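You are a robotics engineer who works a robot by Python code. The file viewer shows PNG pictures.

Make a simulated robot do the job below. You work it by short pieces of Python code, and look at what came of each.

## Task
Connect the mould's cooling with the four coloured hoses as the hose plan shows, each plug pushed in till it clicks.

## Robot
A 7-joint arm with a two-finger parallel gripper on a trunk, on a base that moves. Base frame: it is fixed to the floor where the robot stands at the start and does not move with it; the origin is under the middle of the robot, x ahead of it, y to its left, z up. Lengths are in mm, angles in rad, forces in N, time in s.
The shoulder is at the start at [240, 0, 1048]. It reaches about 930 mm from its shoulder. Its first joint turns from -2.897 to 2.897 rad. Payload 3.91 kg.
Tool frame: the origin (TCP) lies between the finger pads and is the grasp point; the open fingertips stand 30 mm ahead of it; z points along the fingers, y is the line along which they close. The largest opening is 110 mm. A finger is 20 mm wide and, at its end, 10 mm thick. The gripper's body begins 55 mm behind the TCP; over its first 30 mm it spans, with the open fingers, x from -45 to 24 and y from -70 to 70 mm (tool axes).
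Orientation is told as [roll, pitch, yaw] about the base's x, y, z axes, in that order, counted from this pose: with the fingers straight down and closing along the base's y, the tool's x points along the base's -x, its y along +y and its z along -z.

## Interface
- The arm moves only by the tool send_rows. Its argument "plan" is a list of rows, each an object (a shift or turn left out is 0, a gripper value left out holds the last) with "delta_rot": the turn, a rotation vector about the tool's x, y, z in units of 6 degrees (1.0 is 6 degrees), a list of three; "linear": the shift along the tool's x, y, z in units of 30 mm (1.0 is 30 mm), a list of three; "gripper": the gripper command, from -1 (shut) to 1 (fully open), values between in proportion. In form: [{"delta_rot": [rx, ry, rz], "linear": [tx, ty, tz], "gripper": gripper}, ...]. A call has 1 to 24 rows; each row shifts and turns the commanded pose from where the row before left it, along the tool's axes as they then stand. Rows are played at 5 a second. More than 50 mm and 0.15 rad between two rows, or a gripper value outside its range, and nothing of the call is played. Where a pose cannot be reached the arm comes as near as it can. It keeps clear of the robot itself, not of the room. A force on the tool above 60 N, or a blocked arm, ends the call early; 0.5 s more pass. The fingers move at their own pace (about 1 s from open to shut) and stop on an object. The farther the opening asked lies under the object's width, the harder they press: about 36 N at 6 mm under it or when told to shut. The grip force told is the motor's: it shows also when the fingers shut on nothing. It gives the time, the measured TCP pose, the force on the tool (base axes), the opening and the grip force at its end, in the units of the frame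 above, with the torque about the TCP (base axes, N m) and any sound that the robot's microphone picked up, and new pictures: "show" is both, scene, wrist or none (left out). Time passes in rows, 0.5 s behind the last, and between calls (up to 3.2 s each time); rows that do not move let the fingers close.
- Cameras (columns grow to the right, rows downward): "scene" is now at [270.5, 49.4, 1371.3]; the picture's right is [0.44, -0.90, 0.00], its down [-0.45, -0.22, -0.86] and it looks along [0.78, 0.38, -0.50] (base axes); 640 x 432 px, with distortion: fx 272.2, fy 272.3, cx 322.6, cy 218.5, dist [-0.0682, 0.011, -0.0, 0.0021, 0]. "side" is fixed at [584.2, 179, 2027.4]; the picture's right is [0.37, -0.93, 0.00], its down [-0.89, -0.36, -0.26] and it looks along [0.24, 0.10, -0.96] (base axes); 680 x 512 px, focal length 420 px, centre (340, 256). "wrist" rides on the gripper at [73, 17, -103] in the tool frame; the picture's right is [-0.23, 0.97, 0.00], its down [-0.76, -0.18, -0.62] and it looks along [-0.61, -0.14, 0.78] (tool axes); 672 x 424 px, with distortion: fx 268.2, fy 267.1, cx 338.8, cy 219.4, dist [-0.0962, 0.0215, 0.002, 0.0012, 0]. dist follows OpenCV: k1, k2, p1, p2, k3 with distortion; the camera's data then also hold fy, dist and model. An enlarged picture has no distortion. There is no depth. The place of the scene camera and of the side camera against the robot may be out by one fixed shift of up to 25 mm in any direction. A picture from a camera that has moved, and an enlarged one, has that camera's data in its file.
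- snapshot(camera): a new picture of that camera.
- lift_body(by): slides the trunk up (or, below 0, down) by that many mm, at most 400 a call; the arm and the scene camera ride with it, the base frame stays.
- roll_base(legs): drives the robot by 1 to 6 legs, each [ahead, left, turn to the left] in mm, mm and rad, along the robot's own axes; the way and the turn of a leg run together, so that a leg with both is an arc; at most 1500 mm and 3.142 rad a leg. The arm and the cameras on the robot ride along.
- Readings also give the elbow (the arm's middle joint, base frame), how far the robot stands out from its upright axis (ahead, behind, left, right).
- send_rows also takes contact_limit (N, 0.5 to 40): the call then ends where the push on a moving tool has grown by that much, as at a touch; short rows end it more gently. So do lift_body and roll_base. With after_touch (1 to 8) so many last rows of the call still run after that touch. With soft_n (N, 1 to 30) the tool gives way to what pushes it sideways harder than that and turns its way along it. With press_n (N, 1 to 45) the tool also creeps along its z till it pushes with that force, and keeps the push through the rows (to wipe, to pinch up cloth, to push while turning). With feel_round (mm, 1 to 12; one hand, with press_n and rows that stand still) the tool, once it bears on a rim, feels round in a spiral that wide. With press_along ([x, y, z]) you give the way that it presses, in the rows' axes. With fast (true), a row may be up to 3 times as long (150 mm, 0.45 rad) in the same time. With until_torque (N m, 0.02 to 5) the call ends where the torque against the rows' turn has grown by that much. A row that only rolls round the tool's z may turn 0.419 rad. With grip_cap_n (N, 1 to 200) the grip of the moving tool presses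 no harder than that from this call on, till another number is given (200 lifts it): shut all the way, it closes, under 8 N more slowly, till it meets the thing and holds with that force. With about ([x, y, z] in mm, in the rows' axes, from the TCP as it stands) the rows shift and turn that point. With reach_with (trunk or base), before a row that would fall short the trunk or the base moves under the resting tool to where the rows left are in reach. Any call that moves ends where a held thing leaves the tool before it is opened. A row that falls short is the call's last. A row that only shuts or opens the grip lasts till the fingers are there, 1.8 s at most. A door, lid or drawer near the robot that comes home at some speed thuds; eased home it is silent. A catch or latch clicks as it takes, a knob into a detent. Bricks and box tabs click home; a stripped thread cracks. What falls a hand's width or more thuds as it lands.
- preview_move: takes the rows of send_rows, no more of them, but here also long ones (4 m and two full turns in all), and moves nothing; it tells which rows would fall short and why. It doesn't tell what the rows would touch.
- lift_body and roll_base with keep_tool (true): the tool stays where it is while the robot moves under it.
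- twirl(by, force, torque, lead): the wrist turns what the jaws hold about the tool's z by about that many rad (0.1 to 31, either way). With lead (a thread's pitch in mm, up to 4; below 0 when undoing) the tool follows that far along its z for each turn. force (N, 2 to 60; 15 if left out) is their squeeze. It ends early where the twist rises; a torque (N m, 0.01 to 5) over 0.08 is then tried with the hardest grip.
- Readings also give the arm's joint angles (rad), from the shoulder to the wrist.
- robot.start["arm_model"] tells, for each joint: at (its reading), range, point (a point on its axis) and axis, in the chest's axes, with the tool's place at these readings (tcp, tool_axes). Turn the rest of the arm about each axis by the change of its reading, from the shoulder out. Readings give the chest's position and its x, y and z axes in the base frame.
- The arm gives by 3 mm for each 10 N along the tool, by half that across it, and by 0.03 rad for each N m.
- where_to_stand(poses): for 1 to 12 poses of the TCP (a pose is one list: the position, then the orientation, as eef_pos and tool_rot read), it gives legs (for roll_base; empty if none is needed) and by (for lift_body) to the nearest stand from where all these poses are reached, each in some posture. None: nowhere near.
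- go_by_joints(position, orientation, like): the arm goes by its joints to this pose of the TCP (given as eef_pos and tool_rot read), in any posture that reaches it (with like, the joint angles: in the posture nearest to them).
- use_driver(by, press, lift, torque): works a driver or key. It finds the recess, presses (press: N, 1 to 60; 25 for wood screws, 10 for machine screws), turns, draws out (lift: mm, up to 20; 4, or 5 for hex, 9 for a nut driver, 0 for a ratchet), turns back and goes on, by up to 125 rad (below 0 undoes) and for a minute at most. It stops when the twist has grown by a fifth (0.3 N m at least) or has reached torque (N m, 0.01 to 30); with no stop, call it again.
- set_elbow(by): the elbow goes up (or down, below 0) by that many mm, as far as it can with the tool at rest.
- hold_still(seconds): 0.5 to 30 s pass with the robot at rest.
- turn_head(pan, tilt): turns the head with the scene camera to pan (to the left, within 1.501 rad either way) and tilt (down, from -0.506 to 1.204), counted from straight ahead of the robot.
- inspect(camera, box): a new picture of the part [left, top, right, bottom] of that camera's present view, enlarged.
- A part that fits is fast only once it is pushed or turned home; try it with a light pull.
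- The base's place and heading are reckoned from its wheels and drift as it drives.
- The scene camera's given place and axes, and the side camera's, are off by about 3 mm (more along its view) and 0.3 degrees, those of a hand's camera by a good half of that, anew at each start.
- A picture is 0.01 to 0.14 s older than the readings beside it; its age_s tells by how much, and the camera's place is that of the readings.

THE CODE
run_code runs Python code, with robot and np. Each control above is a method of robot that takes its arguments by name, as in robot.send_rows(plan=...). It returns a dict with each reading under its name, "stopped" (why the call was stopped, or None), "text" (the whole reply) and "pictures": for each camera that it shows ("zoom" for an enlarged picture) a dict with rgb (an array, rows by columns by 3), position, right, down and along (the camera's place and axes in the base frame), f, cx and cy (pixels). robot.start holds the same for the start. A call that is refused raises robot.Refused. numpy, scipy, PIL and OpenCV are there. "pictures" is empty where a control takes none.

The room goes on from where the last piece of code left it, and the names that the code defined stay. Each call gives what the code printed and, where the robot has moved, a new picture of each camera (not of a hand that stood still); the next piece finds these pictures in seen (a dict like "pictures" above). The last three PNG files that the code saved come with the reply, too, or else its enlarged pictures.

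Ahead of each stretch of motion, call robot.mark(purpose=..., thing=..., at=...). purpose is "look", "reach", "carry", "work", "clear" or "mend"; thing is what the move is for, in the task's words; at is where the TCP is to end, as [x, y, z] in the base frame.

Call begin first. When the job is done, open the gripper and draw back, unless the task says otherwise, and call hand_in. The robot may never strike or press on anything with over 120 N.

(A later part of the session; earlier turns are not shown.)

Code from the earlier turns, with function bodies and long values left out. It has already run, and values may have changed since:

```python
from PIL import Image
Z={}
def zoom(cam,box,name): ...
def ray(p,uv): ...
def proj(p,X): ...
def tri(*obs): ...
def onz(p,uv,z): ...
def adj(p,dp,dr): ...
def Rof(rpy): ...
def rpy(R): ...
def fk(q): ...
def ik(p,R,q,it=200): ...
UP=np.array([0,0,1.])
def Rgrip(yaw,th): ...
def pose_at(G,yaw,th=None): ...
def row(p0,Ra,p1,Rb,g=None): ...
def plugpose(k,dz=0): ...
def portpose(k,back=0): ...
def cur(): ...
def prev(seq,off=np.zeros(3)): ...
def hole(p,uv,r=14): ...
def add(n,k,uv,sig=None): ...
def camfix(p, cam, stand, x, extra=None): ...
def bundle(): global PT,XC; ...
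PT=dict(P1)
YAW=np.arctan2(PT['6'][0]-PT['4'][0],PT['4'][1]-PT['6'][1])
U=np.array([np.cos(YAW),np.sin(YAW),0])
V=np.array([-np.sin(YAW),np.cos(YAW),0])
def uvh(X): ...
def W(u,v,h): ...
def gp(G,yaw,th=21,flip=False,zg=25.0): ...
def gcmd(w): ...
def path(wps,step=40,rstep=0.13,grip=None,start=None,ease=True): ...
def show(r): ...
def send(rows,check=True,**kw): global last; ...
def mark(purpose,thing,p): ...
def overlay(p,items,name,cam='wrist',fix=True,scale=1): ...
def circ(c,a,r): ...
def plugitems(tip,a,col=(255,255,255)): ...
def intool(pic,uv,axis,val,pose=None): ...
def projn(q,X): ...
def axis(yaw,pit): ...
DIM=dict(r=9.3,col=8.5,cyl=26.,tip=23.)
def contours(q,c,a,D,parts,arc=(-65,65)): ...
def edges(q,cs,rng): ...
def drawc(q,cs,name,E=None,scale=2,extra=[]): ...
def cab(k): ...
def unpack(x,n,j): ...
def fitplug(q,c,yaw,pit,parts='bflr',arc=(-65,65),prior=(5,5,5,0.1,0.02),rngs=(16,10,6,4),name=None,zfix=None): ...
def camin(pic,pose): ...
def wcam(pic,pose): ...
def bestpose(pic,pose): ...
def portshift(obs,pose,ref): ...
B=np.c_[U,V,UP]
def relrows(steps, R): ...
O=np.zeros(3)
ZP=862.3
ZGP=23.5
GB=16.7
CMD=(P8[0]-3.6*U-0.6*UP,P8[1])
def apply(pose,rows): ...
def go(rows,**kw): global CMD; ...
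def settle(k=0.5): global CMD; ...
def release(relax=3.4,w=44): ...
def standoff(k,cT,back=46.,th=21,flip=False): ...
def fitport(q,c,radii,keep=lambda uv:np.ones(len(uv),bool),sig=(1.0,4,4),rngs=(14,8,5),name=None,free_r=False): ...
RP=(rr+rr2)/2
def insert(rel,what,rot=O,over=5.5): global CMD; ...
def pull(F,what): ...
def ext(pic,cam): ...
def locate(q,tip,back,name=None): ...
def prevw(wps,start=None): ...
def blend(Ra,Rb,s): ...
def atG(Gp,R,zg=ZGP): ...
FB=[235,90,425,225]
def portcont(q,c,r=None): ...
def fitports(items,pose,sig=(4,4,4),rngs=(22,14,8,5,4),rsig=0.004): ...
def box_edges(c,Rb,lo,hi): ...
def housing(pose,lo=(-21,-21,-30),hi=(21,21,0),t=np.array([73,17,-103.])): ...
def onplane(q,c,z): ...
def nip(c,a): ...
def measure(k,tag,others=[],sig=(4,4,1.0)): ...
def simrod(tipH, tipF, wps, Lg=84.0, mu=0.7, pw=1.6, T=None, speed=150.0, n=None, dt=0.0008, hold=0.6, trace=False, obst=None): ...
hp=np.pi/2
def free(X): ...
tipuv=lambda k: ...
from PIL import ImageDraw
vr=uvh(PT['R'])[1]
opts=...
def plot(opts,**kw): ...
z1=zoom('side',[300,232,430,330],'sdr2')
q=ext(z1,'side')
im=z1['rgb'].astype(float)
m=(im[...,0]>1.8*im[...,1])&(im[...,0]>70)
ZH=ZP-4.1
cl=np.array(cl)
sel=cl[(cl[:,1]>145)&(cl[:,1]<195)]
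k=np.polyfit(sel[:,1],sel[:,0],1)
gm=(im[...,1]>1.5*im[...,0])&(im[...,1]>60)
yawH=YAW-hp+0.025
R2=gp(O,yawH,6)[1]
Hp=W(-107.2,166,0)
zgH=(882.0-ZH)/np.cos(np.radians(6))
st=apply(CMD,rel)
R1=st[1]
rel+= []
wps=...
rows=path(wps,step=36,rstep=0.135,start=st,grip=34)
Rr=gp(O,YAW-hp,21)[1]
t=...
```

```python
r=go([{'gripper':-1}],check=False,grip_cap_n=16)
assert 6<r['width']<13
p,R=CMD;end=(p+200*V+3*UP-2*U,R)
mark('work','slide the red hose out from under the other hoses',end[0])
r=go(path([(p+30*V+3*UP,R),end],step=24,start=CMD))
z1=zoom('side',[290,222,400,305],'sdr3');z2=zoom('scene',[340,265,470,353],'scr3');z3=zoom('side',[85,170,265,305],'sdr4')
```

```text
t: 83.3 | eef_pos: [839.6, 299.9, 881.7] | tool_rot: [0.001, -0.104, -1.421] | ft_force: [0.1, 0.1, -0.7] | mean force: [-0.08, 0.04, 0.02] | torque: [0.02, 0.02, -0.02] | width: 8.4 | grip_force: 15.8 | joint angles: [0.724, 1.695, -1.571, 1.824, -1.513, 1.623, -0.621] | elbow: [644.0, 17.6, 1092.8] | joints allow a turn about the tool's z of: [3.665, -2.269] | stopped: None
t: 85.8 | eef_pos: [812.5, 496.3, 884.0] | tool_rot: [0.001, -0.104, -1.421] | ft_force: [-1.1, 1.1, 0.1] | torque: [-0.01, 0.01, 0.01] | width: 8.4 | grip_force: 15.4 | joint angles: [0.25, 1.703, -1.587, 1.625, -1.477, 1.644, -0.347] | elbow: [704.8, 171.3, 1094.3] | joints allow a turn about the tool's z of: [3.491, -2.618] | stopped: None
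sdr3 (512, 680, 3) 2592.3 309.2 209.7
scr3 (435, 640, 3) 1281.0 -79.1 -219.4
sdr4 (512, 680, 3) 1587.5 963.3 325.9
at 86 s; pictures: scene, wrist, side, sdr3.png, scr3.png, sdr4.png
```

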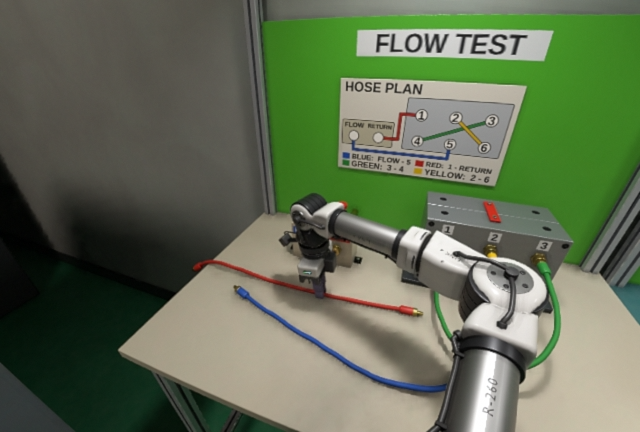

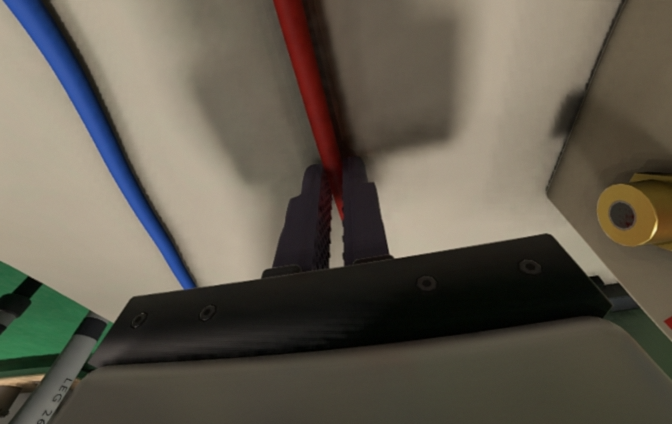

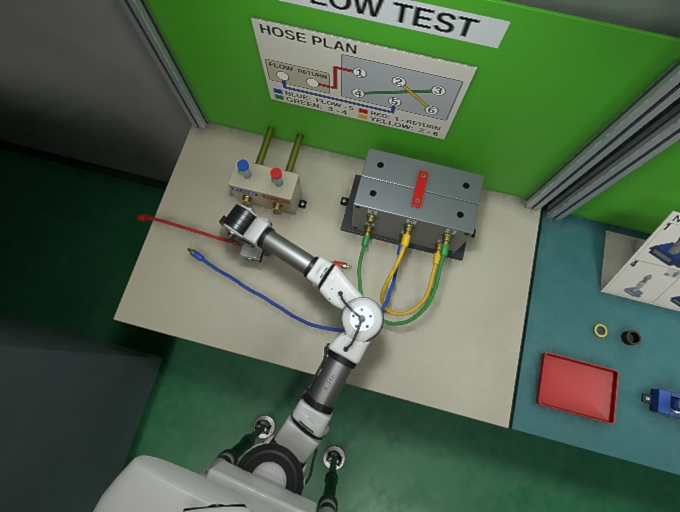

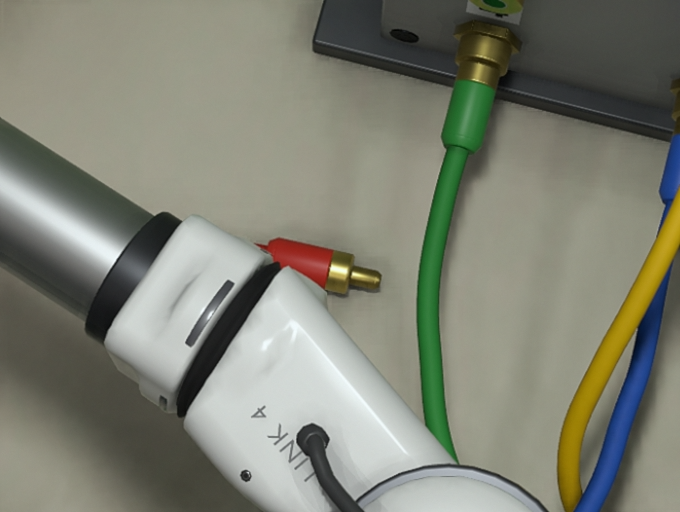

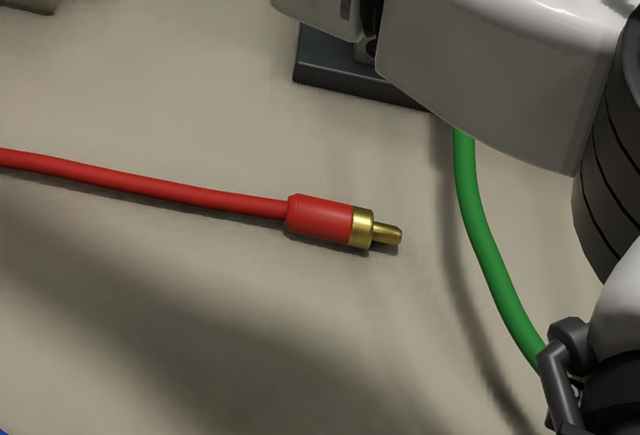

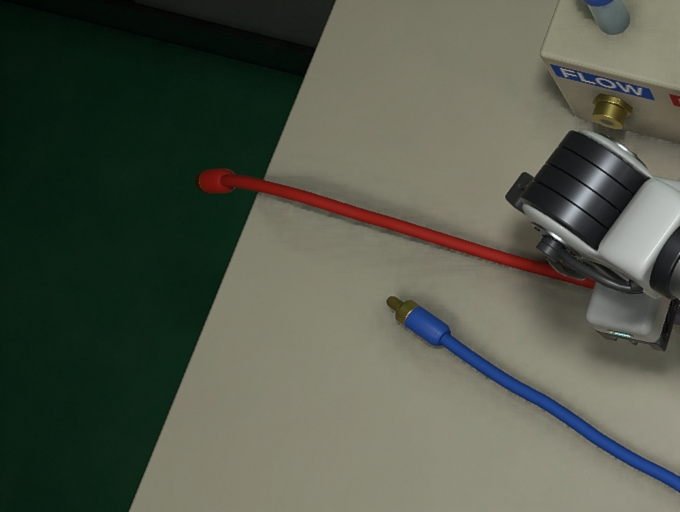

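```python
xp=locate(ext(z2,'scene'),(402,236),(286,210),'a');print(uvh(onz(ext(z1,'side'),(381,281),ZP)),uvh(xp[:3]+24*axis(xp[3],0)))
yawP=xp[3];G=np.r_[xp[:2],ZP]-(GB-0.5)*axis(yawP,0);tgt=gp(G-0.8*UP,yawP,21,False,ZGP)
p,R=CMD
rel=[{'linear':[float(v) for v in R.T@(-2*UP)/30],'gripper':gcmd(44)},{'gripper':gcmd(44)}];st=apply(CMD,rel)
wps=[(st[0]+22*UP-8*V,blend(R,tgt[1],0.05)),((st[0]+tgt[0])/2+42*UP,blend(R,tgt[1],0.55)),(tgt[0]+24*UP+6*V,tgt[1]),tgt]
rows=path(wps,step=28,rstep=0.12,start=st);print(len(rows))
mark('clear','red hose',wps[0][0])
go(rel+rows[:1],grip_cap_n=200)
mark('reach','red hose, right plug',tgt[0])
r=go(rows[1:]);settle()
p=zoom('wrist',[255,125,425,235],'r2')
q=wcam(Z['r2'],CMD);x3,c=fitplug(q,xp[:3],yawP,0,prior=(9,9,9,.1,.003),rngs=(22,16,10,6,4),name='a');print(x3,c)
p,R=CMD;cT=R.T@(x3[:3]-p);aT=R.T@axis(x3[3],x3[4]);print('in tool',cT,aT*1000)
```

```text
len 54.8 by ends [855.19 275.63 862.3 ] -1.403 fit [854.68 276.72 862.3 ] -1.419 3.3 uv [-94.13 144.47 -52.09]
[-94.24 119.96 -52.09] [-93.55 120.48 -52.09]
11
t: 87.3 | eef_pos: [813.7, 492.8, 894.4] | tool_rot: [0.005, -0.112, -1.421] | ft_force: [1.0, 0.5, 0.1] | torque: [0.02, 0.01, 0.0] | width: 43.8 | grip_force: 0.1 | joint angles: [0.257, 1.719, -1.578, 1.628, -1.466, 1.66, -0.349] | elbow: [701.4, 172.1, 1095.7] | joints allow a turn about the tool's z of: [3.491, -2.618] | stopped: None
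t: 89.7 | eef_pos: [852.1, 298.8, 882.6] | tool_rot: [0.001, -0.368, -1.418] | ft_force: [0.2, -0.2, -0.1] | torque: [0.01, 0.0, -0.02] | width: 43.8 | grip_force: 0.1 | joint angles: [0.578, 1.822, -1.719, 1.758, -1.548, 1.691, -0.574] | elbow: [661.6, 62.1, 1135.3] | joints allow a turn about the tool's z of: [3.491, -2.269] | stopped: None
meas-cmd [ 0.52 -1.76 -1.39] [-2.17 -0.6   1.03]
r2 (422, 672, 3) 1003.0 331.8 363.3
[853.87 278.44 863.99  -1.41  -0.  ] 6.56580781775848
in tool [-13.7   -0.8   25.38] [-933.11    7.64  359.51]
at 90 s; pictures: scene, wrist, side, r2.png, a.png
```

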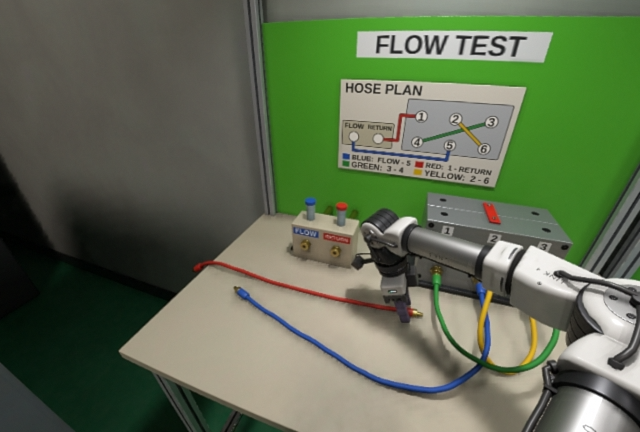

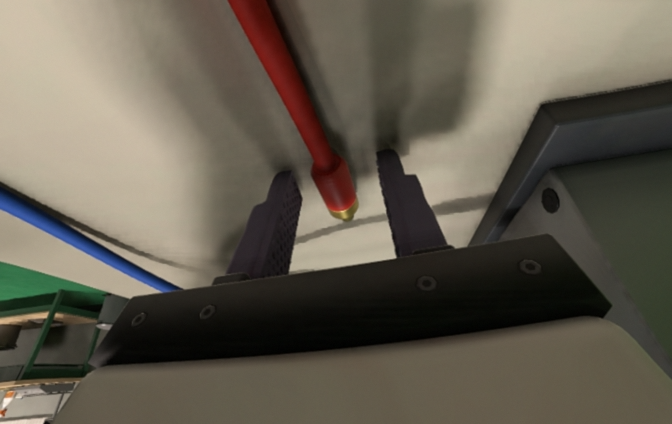

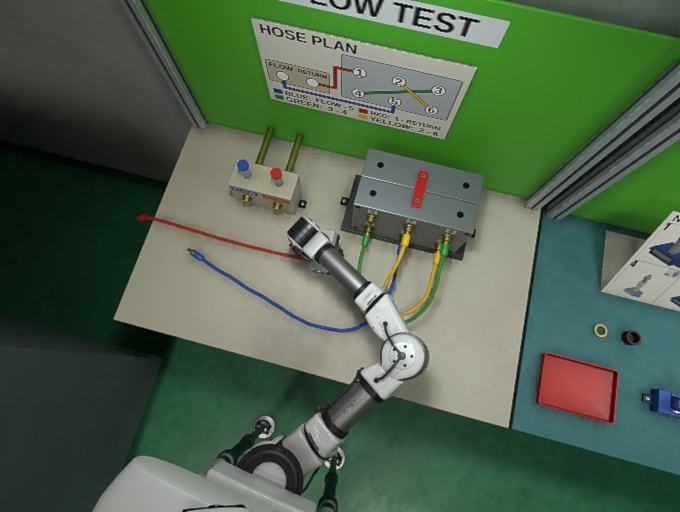

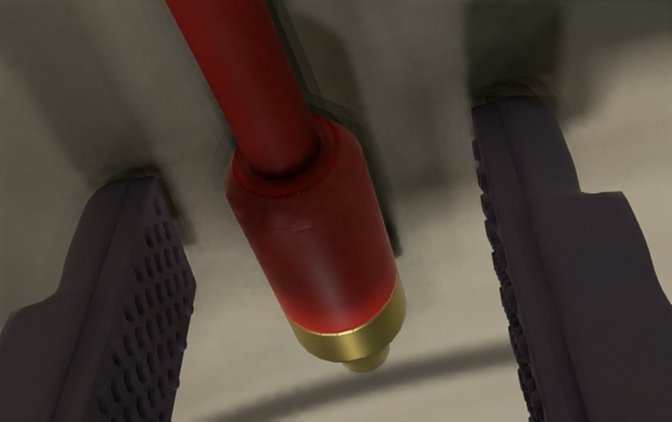

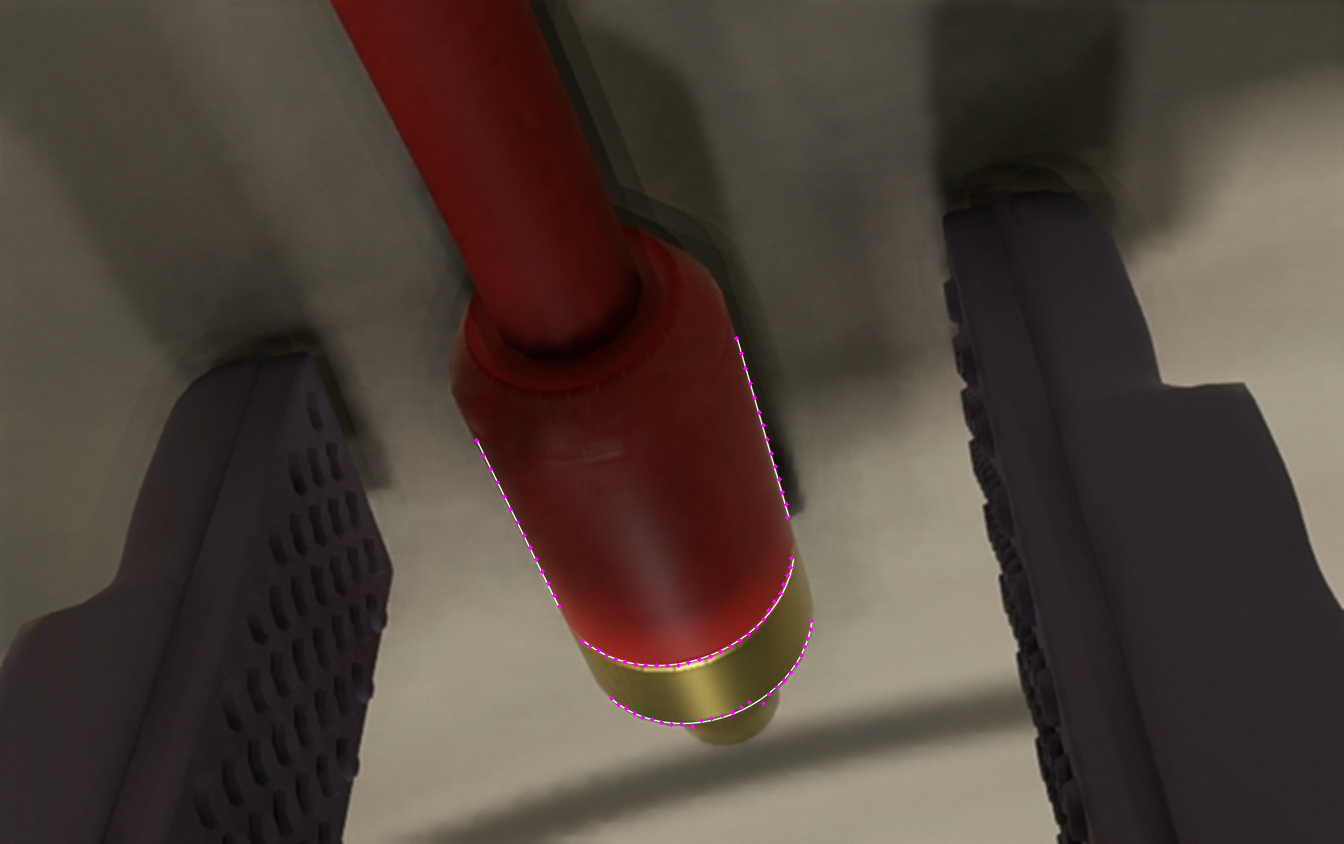

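```python
p,R=CMD;cT=R.T@(onplane(q,x3[:3],863.0)-p);print(cT)
for w in ([(-95,160,-20,-hp),(-108,140,55,-1.15),(-95,105,88,-0.3),(-62,100,85,0),(-25,100,85,0)],):
  for Lg,mu in [(115,0.38),(100,0.6)]:
    X=simrod((-94,120),(-100,826),w,Lg,mu,1.6,dt=2.5e-4);print(free(X),X[-1],X[:,0].min())
```

```text
[-14.63  -1.01  26.79]
(array([-103.02,  644.66]), np.float64(1.3702578253220066)) [-98.25 668.17 -50.87] -142.4039676017236
(array([-99.93, 665.27]), np.float64(1.4439172330511234)) [-96.9  689.07 -51.29] -122.45027433643439
at 90 s; pictures: none, as the robot has not moved
```

```python
r=go([{'gripper':-1}],check=False);assert 15<r['width']<20 and r['grip_force']>30
cTy=np.array([cT[0],0.55,cT[2]]);g=uvh(CMD[0]+ZGP*CMD[1][:,2])
end=standoff('1',cTy,46);end=(end[0]-0.7*V,end[1]);R1,R2=CMD[1],end[1]
wps=[atG(W(g[0]-2,g[1],-18),blend(R1,R2,0.05)),atG(W(-112,138,52),blend(R1,R2,0.35)),atG(W(-100,106,86),blend(R1,R2,0.8)),end]
rows=path(wps,step=24,rstep=0.125,start=CMD);print(len(rows))
mark('carry','red hose plug to port 1',end[0]+37*U)
go(rows);settle()
p=zoom('wrist',[292,175,404,245],'r3c');Z['r3_2']=robot.inspect(camera='wrist',box=[150,180,300,290])['pictures']['zoom']
q=wcam(Z['r3c'],CMD)
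c6,_,im2=fitport(q,PT['1'],RP,keep=lambda uv:(uv[:,0]<366)&(uv[:,1]>280)&(uv[:,1]<412),sig=(0.7,3,3),rngs=(20,14,8,5));print('port',uvh(c6))
p,R=CMD;aw=R@np.array([aT[0],0.005,aT[2]])
xg,c=fitplug(q,p+R@cTy,np.arctan2(aw[1],aw[0]),np.arcsin(aw[2]),parts='bf',arc=(-25,60),prior=(0.7,0.7,0.7,.005,.01),rngs=(10,6,4));print('in tool',R.T@(xg[:3]-p),c)
im3=drawc(q,contours(q,xg[:3],axis(*xg[3:]),DIM,'bflr'),None,scale=1)
Image.fromarray(np.hstack([im2,im3])).save('a.png')
rel_=(xg[:3]-c6)@B;print('plug rel port',rel_,axis(*xg[3:])@B*1000)
```

```text
t: 90.6 | eef_pos: [852.0, 298.8, 882.6] | tool_rot: [0.001, -0.368, -1.418] | ft_force: [-0.1, -0.2, 0.9] | mean force: [0.03, 0.16, -0.12] | torque: [0.03, -0.02, 0.01] | width: 17.1 | grip_force: 36.4 | joint angles: [0.578, 1.822, -1.719, 1.758, -1.548, 1.691, -0.574] | elbow: [662.4, 62.2, 1135.3] | joints allow a turn about the tool's z of: [3.491, -2.269] | stopped: None
15
t: 94.1 | eef_pos: [885.4, 234.8, 1018.8] | tool_rot: [-0.002, -0.369, 0.124] | ft_force: [0.0, -0.4, -1.0] | torque: [0.04, -0.03, -0.04] | width: 17.1 | grip_force: 36.2 | joint angles: [0.96, 1.801, -1.314, 1.848, -1.545, 1.492, -2.332] | elbow: [575.3, -42.8, 1136.8] | joints allow a turn about the tool's z of: [5.411, -0.524] | stopped: None
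meas-cmd [ 0.72 -0.06 -0.06] [-0.84 -3.75 -4.12]
r3c (422, 672, 3) 1595.8 280.5 268.1
port [ 0.33 99.38 84.81]
in tool [-15.     0.42  26.37] 15.629109551086346
plug rel port [-45.89  -0.39   0.63] [999.82   5.26  18.23]
at 94 s; pictures: scene, wrist, side, r3c.png, a.png
```

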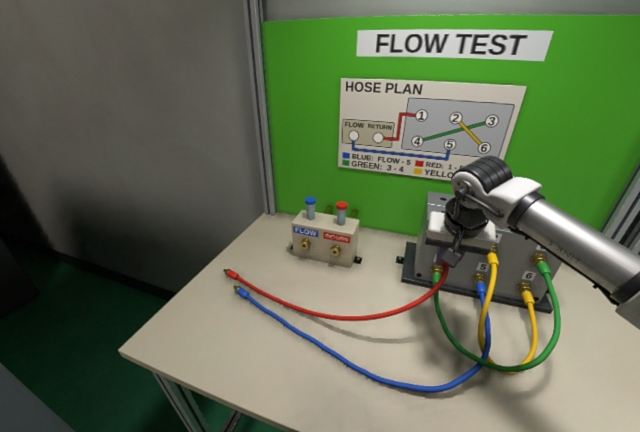

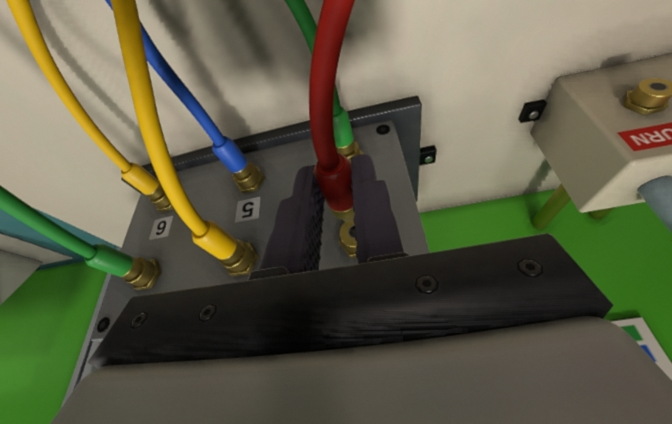

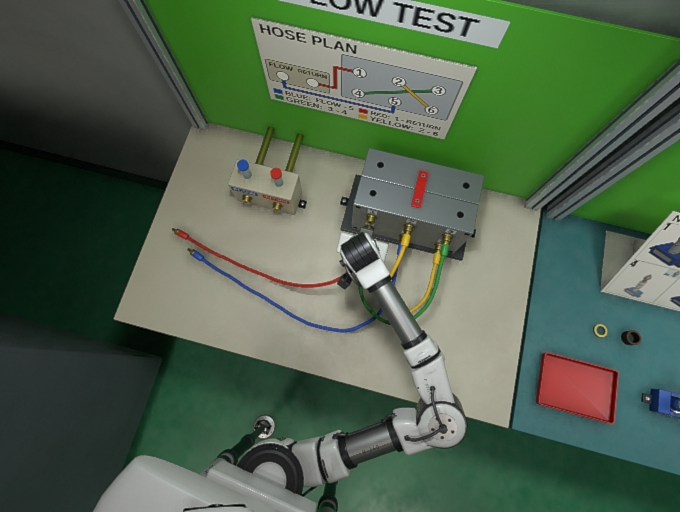

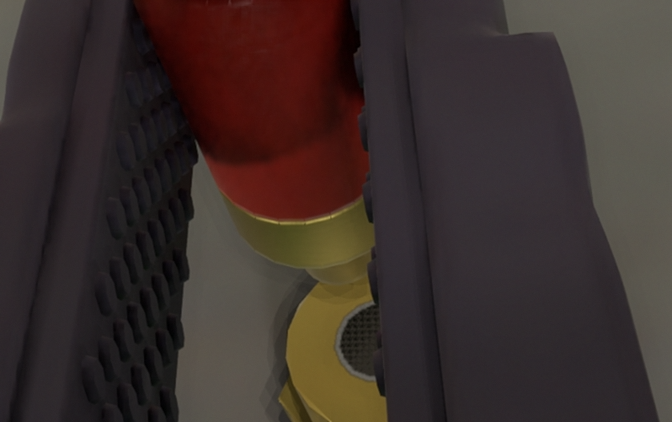

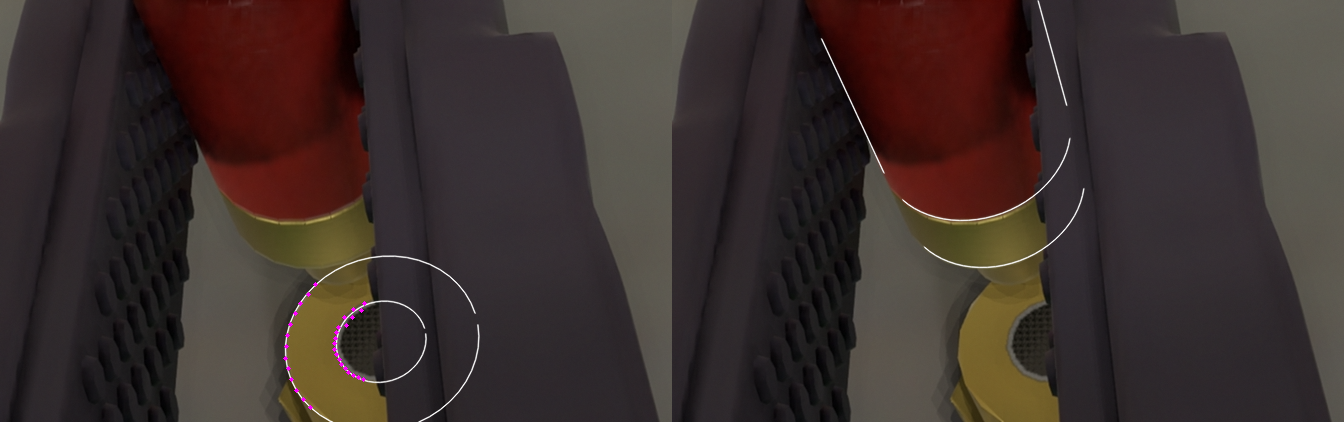

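```python
SEAT=np.array([-8.9,-0.2,-0.3])
r,F=insert(rel_,'red plug into port 1')
if 'snap' in r['text'] and not r['stopped']: F=pull(F,'red plug in port 1')
p=zoom('wrist',[275,150,405,270],'r4')
r1=zoom('side',[150,205,250,280],'sdr5');r2=zoom('scene',[200,248,300,316],'scr5')
```

```text
t: 97.1 | eef_pos: [922.3, 238.8, 1017.0] | tool_rot: [-0.001, -0.353, 0.132] | ft_force: [-15.4, -2.3, -3.1] | torque: [-0.07, 0.35, -0.01] | width: 17.1 | grip_force: 35.9 | joint angles: [0.867, 1.803, -1.353, 1.695, -1.546, 1.494, -2.407] | elbow: [600.3, -20.5, 1135.6] | joints allow a turn about the tool's z of: [5.411, -0.524] | heard: snap | stopped: None
moved [37.17 -0.36 -2.03] wanted [36.99  0.19 -0.93] F [-15.57  -0.33  -3.1 ]
t: 97.9 | eef_pos: [921.7, 238.9, 1018.5] | tool_rot: [-0.001, -0.373, 0.134] | ft_force: [7.8, 2.3, -1.0] | torque: [0.03, -0.19, -0.06] | width: 17.1 | grip_force: 35.6 | joint angles: [0.885, 1.801, -1.347, 1.721, -1.562, 1.475, -2.395] | elbow: [598.2, -24.4, 1135.4] | joints allow a turn about the tool's z of: [5.411, -0.524] | stopped: None
pull moved [-0.58  0.18  1.5 ] F [ 8.03  1.29 -1.  ]
r4 (422, 672, 3) 928.9 332.0 244.8
sdr5 (512, 680, 3) 2857.6 1292.0 347.8
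scr5 (435, 640, 3) 1682.6 778.8 -182.7
at 98 s; pictures: scene, wrist, side, r4.png, sdr5.png, scr5.png
```

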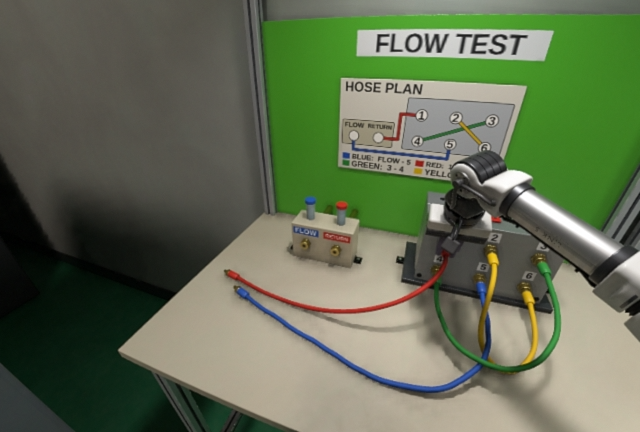

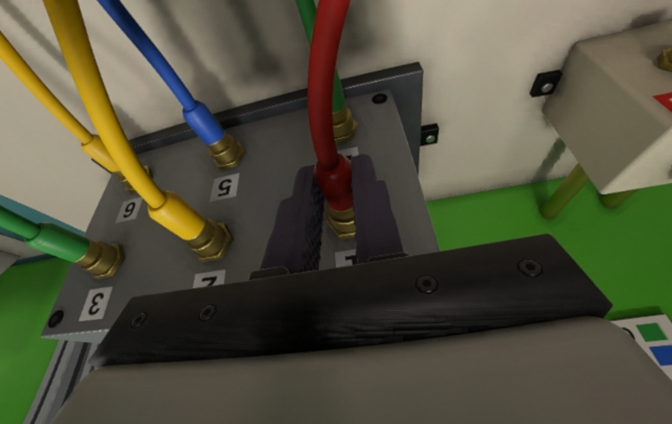

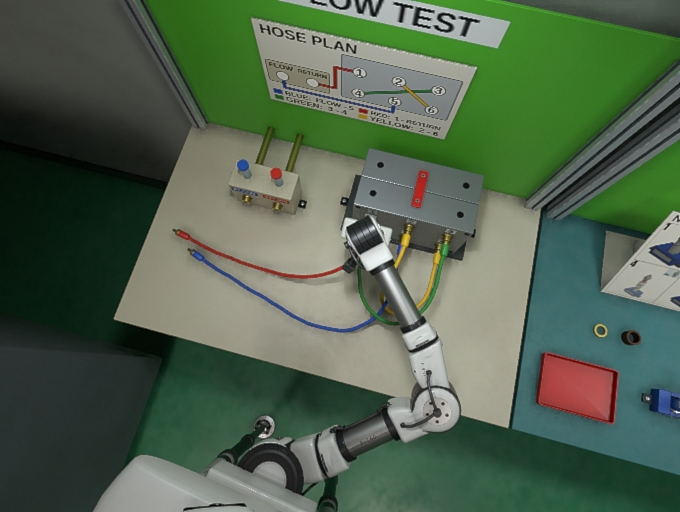

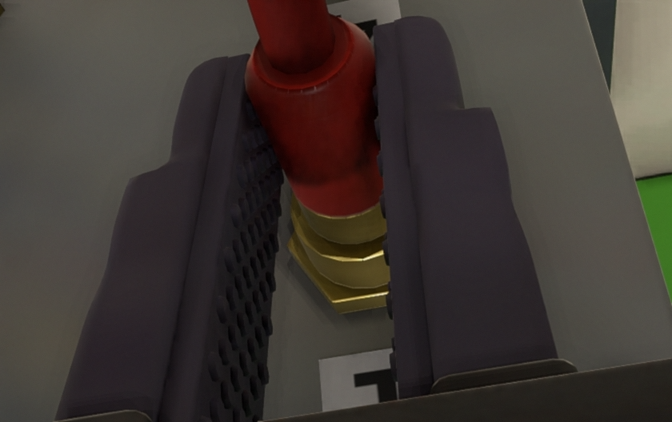

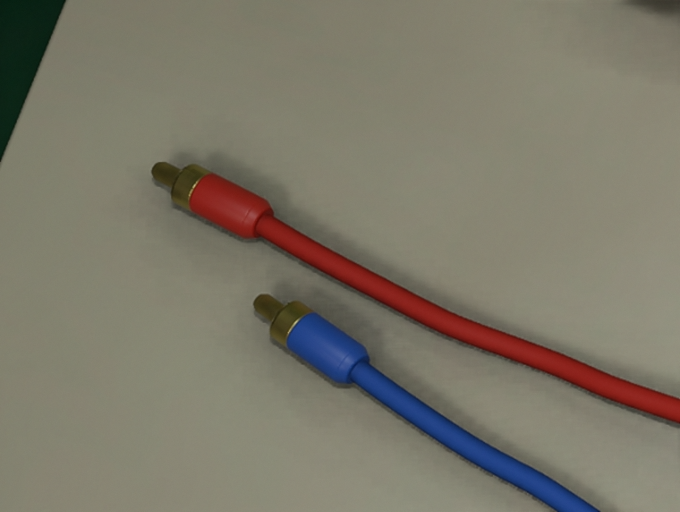

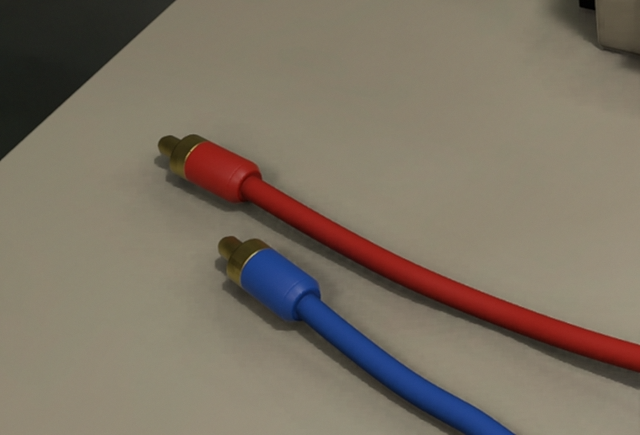

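```python
for nm,a_,b_ in [('cap R',(377,228),(379,76)),('cap F',(176,180),(219,51)),('front top corner',(465,392),(436,229))]:
    X,e=tri((ext(Z['sd_man'],'side'),a_),(ext(Z['s1_man'],'scene'),b_));print(nm,uvh(X),e)
xa=locate(ext(r1,'side'),(154,169),(263,224));xb_=locate(ext(r2,'scene'),(161,142),(249,186))
xbl=locate(ext(r1,'side'),(256,300),(358,372))
xp=(xa+xb_)/2;yawP=xp[3];G=np.r_[xp[:2],ZP]-(GB+0.3)*axis(yawP,0);g=uvh(G)
a=axis(yawP,0);d=xbl[:3]+24*axis(xbl[3],0)-G;print('blue tip along/lateral',d@a,d@np.cross(UP,a))
rel=release(3.2);st=apply(CMD,rel);R1=st[1];tgt=gp(G-0.6*UP,yawP,21,True,ZGP);R2=tgt[1]
wps=[atG(W(-44,100,85+36),R1),atG(W(-100,190,128),blend(R1,R2,0.25)),atG(W(g[0],g[1]-75,35),blend(R1,R2,0.92)),(tgt[0]+28*UP,R2),tgt]
rows=path(wps,step=40,rstep=0.14,start=st,grip=40);rows[0]['gripper']=gcmd(44);print(len(rows))
cTx=np.array([14,0,28.])
t=prevw([wps[0],wps[1],wps[2],wps[-1],atG(G+60*UP,R2),standoff('R',cTx,46,21,True),standoff('R',cTx,3,21,True)]);print(t)
```

```text
cap R [ 56.26 364.71 119.3 ] [0.02 0.02]
cap F [ 55.36 454.51 119.67] [0.06 0.06]
front top corner [ 17.21 320.93  57.12] [0.02 0.02]
len 54.7 by ends [763.99 751.93 862.3 ] 1.492 fit [764.48 750.67 862.3 ] 1.487 2.1 uv [-123.4   626.04  -52.09]
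len 54.8 by ends [765.27 752.29 862.3 ] 1.49 fit [765.33 750.36 862.3 ] 1.488 2.5 uv [-122.6   625.63  -52.09]
len 55.4 by ends [725.47 684.6  862.3 ] 1.357 fit [725.9  683.52 862.3 ] 1.362 2.3 uv [-170.2   564.33  -52.09]
blue tip along/lateral -29.19815145129544 30.276360298374506
19
every row is in reach
at 98 s; pictures: scene, wrist, side
```

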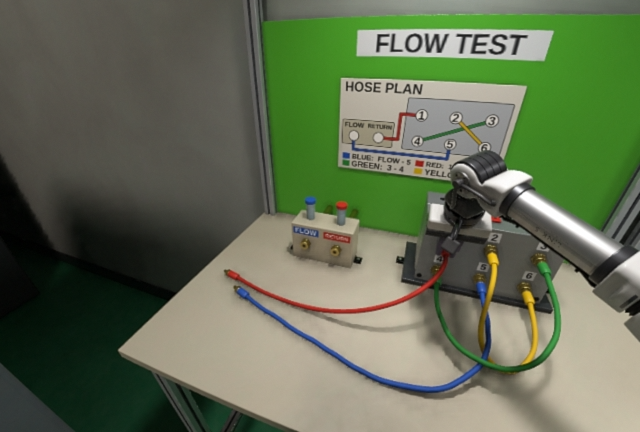

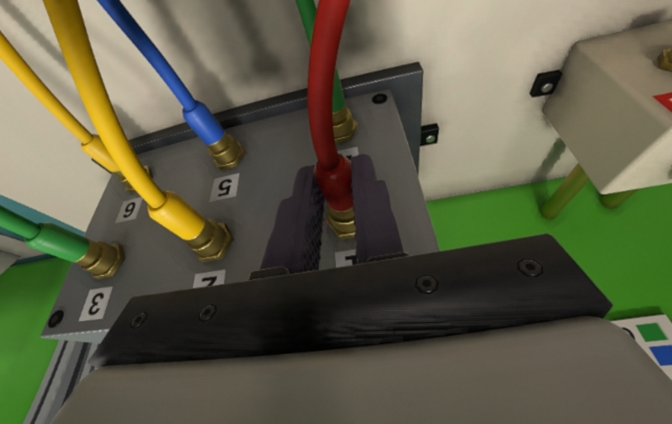

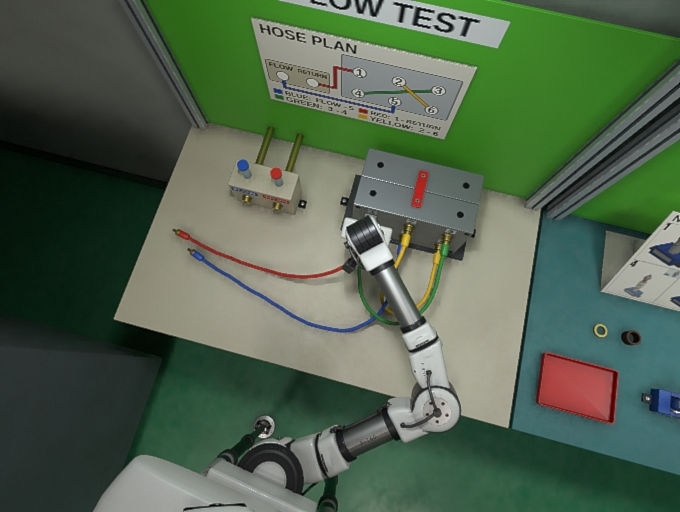

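```python
mark('clear','red plug in port 1',wps[0][0])
go(rel+rows[:1])
mark('reach','red hose, free plug',tgt[0])
r=go(rows[1:]);settle()
p=zoom('wrist',FB,'r6')
q=wcam(Z['r6'],CMD);x3,c=fitplug(q,xp[:3]-2.8*axis(yawP,0),yawP,0,parts='blr',prior=(9,9,9,.1,.003),rngs=(22,16,10,6,4),name='a');print(x3,c,xp)
p,R=CMD;cT=R.T@(onplane(q,x3[:3],863.1)-p);aT=R.T@axis(x3[3],x3[4]);print('in tool',cT,aT*1000);PKY=CMD
```

```text
t: 99.2 | eef_pos: [913.9, 238.3, 1036.1] | tool_rot: [-0.002, -0.367, 0.123] | ft_force: [1.2, 0.8, 0.0] | torque: [0.01, 0.0, -0.02] | width: 44.2 | grip_force: 0.1 | joint angles: [0.888, 1.829, -1.319, 1.716, -1.529, 1.506, -2.389] | elbow: [594.2, -23.5, 1146.6] | joints allow a turn about the tool's z of: [5.411, -0.524] | stopped: None
t: 103.1 | eef_pos: [760.5, 724.5, 884.6] | tool_rot: [0.001, 0.364, -1.647] | ft_force: [0.4, -0.2, 0.1] | torque: [-0.03, -0.02, 0.04] | width: 40.5 | grip_force: 0.1 | joint angles: [-0.096, 1.719, -1.667, 1.431, -1.419, 1.133, 0.026] | elbow: [701.7, 294.8, 1098.4] | joints allow a turn about the tool's z of: [3.142, -2.967] | stopped: None
meas-cmd [-1.96 -0.51  0.77] [-2.84 -0.12  5.61]
r6 (422, 672, 3) 802.7 364.6 405.6
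[766.72 747.17 864.96   1.49  -0.  ] 3.0622064900299777 [764.9  750.51 862.3    1.49   0.  ]
in tool [13.64  2.85 27.62] [934.     3.71 357.26]
at 103 s; pictures: scene, wrist, side, r6.png, a.png
```

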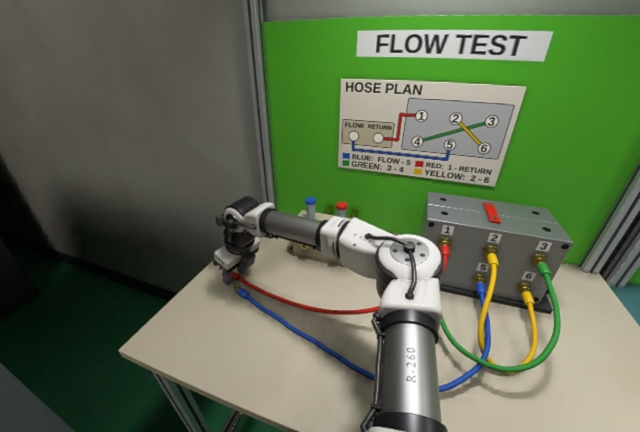

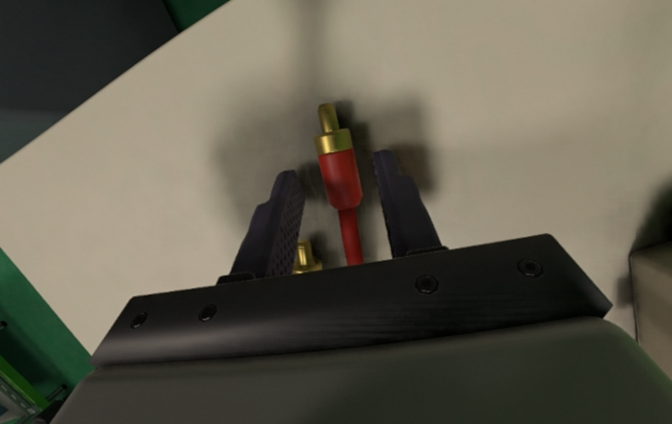

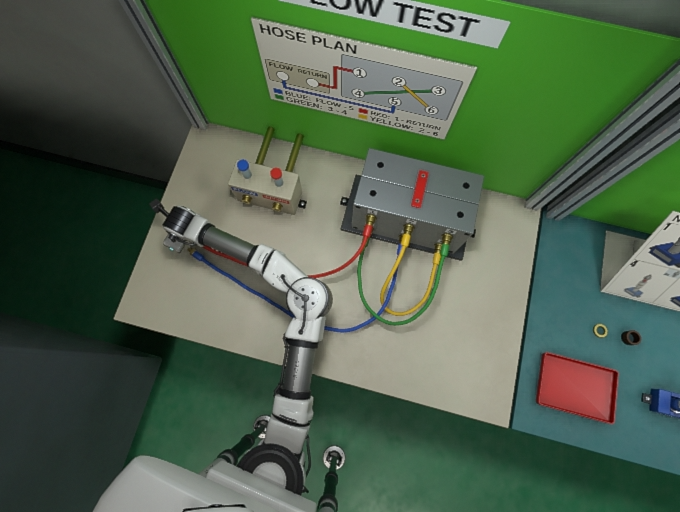

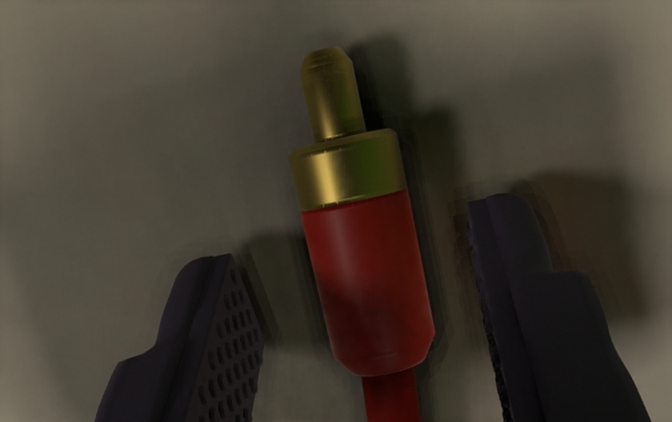

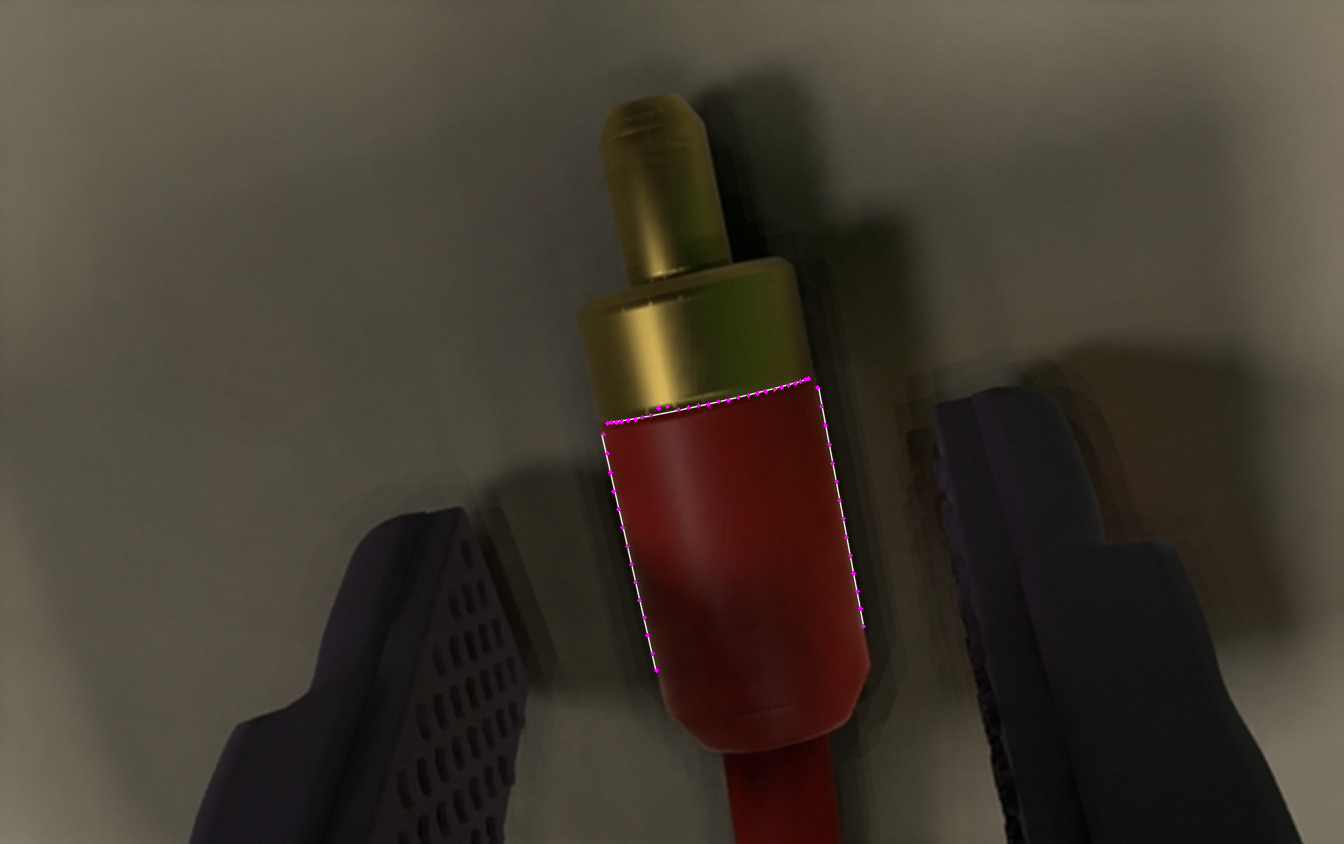

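```python
p,R=CMD;cT=R.T@(onplane(q,x3[:3],863.7)-p)
r=go([{'gripper':-1}],check=False);assert 15<r['width']<20 and r['grip_force']>30
cTy=np.array([cT[0],0.6,cT[2]]);g=uvh(CMD[0]+ZGP*CMD[1][:,2]);aT=np.array([aT[0],0,aT[2]])
end=standoff('R',cTy,41,21,True);end=(end[0]-1.0*V,end[1]);R1,R2=CMD[1],end[1]
wps=[atG(W(g[0]+2,g[1]-3,-22),blend(R1,R2,0.05)),atG(W(-108,510,10),blend(R1,R2,0.5)),atG(W(-84,400,5),blend(R1,R2,0.92)),end]
rows=path(wps,step=27,rstep=0.12,start=CMD);print(len(rows))
mark('carry','red hose plug to RETURN',end[0]+31*U)
go(rows);settle()
SEAT=np.array([-9.6,0.,0.])
print(proj(wcam(robot.snapshot(camera='wrist')['pictures']['wrist'],CMD),PT['F']))
rel_=measure('R','r7',others=[('F',[95,65,207,135])],sig=(4,4,4))
Image.fromarray(Z['r7_o']['rgb']).save('b.png')
```

```text
t: 104.1 | eef_pos: [760.5, 724.5, 884.7] | tool_rot: [0.001, 0.364, -1.647] | ft_force: [-0.2, 0.4, -0.6] | mean force: [0.02, 0.16, 0.1] | torque: [-0.02, -0.02, -0.01] | width: 17.7 | grip_force: 35.6 | joint angles: [-0.096, 1.719, -1.667, 1.431, -1.419, 1.133, 0.026] | elbow: [701.7, 294.8, 1098.4] | joints allow a turn about the tool's z of: [3.142, -2.967] | stopped: None
15
t: 107.6 | eef_pos: [855.5, 499.0, 931.9] | tool_rot: [0.0, 0.36, -3.014] | ft_force: [0.4, 0.2, -0.2] | torque: [0.01, 0.02, 0.04] | width: 17.7 | grip_force: 36.5 | joint angles: [0.34, 1.897, -1.646, 1.752, -1.613, 1.34, 1.318] | elbow: [683.4, 142.5, 1160.5] | joints allow a turn about the tool's z of: [1.92, -4.189] | stopped: None
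meas-cmd [-0.47 -0.03 -1.84] [ 0.91  5.67 -0.89]
[153.7  116.12]
port shift [ 0.67 -2.05 -0.58] [1.   0.12 3.32] sd [0.09 0.06 0.33]
in tool [13.46  0.39 26.89] was [13.88  0.6  27.07] 0.8939010461689338
plug rel port [-42.41   1.24  -0.39] [999.98   5.72  -2.6 ]
at 108 s; pictures: scene, wrist, side, a.png, b.png
```

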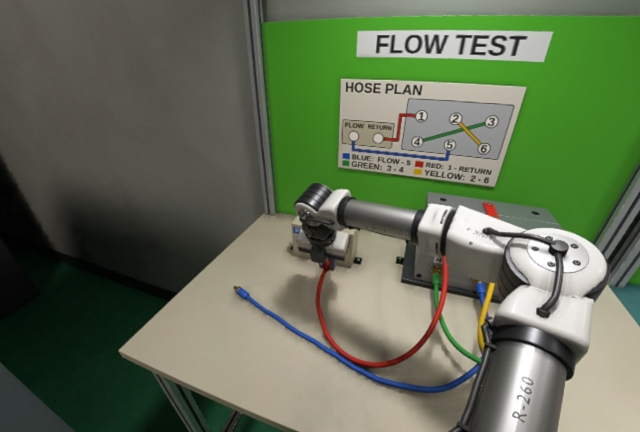

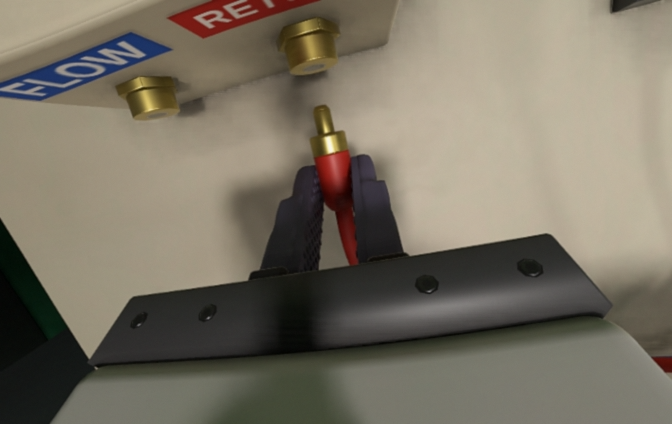

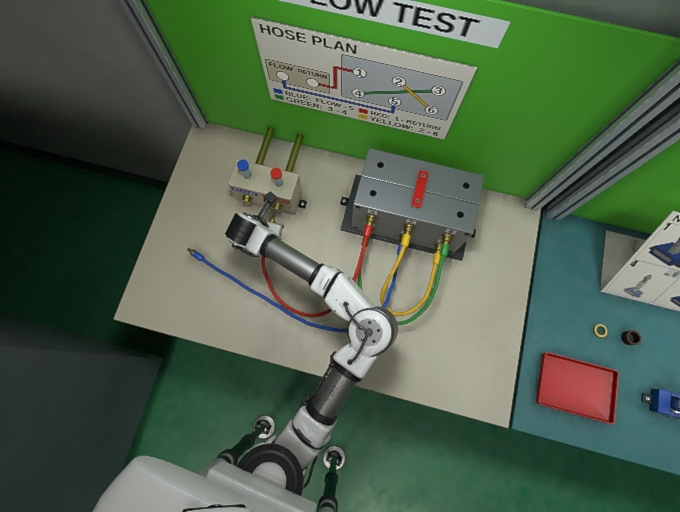

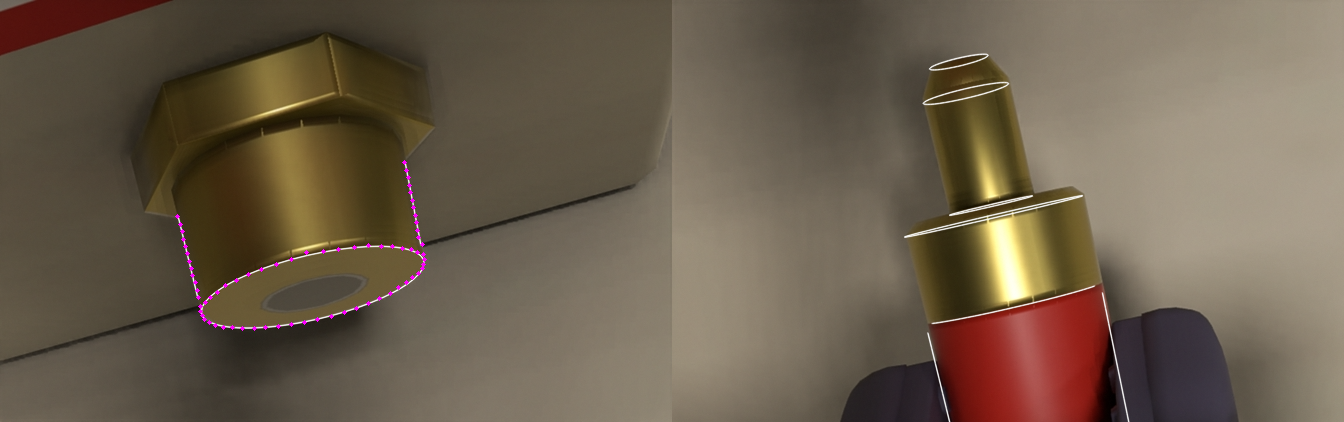

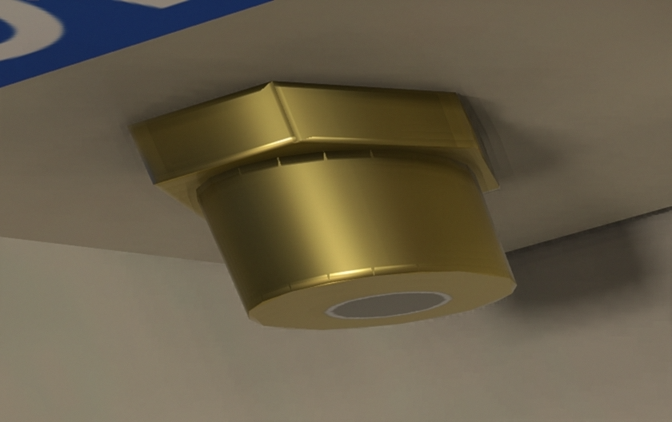

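```python
rel_[1]+=0.1
r,F=insert(rel_,'red plug into RETURN')
if 'snap' in r['text'] and not r['stopped']: F=pull(F,'red plug in RETURN')
p=zoom('wrist',[235,60,425,195],'r8')
r1=zoom('side',[155,220,255,295],'sdb');r2=zoom('scene',[205,262,305,330],'scb')
```

```text
t: 110.4 | eef_pos: [887.9, 501.9, 934.8] | tool_rot: [0.001, 0.346, -3.011] | ft_force: [-18.2, -4.7, -0.2] | torque: [-0.12, 0.27, -0.05] | width: 17.3 | grip_force: 36.3 | joint angles: [0.298, 1.874, -1.66, 1.618, -1.597, 1.346, 1.218] | elbow: [689.1, 158.7, 1150.4] | joints allow a turn about the tool's z of: [1.745, -4.189] | heard: snap | stopped: None
moved [31.54 -1.11  1.06] wanted [32.81 -1.34  0.39] F [-18.65  -2.35  -0.2 ]
t: 111.3 | eef_pos: [886.9, 502.6, 934.9] | tool_rot: [-0.004, 0.366, -3.013] | ft_force: [9.9, 3.9, -2.5] | torque: [0.11, -0.19, 0.13] | width: 17.3 | grip_force: 36.4 | joint angles: [0.311, 1.88, -1.658, 1.646, -1.616, 1.33, 1.239] | elbow: [687.2, 153.3, 1154.9] | joints allow a turn about the tool's z of: [1.745, -4.189] | stopped: None
pull moved [-0.9   0.82  0.1 ] F [10.32  2.61 -2.5 ]
r8 (422, 672, 3) 784.8 364.4 494.2
sdb (512, 680, 3) 2857.6 1258.0 245.8
scb (435, 640, 3) 1671.8 745.6 -267.9
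at 111 s; pictures: scene, wrist, side, r8.png, sdb.png, scb.png
```

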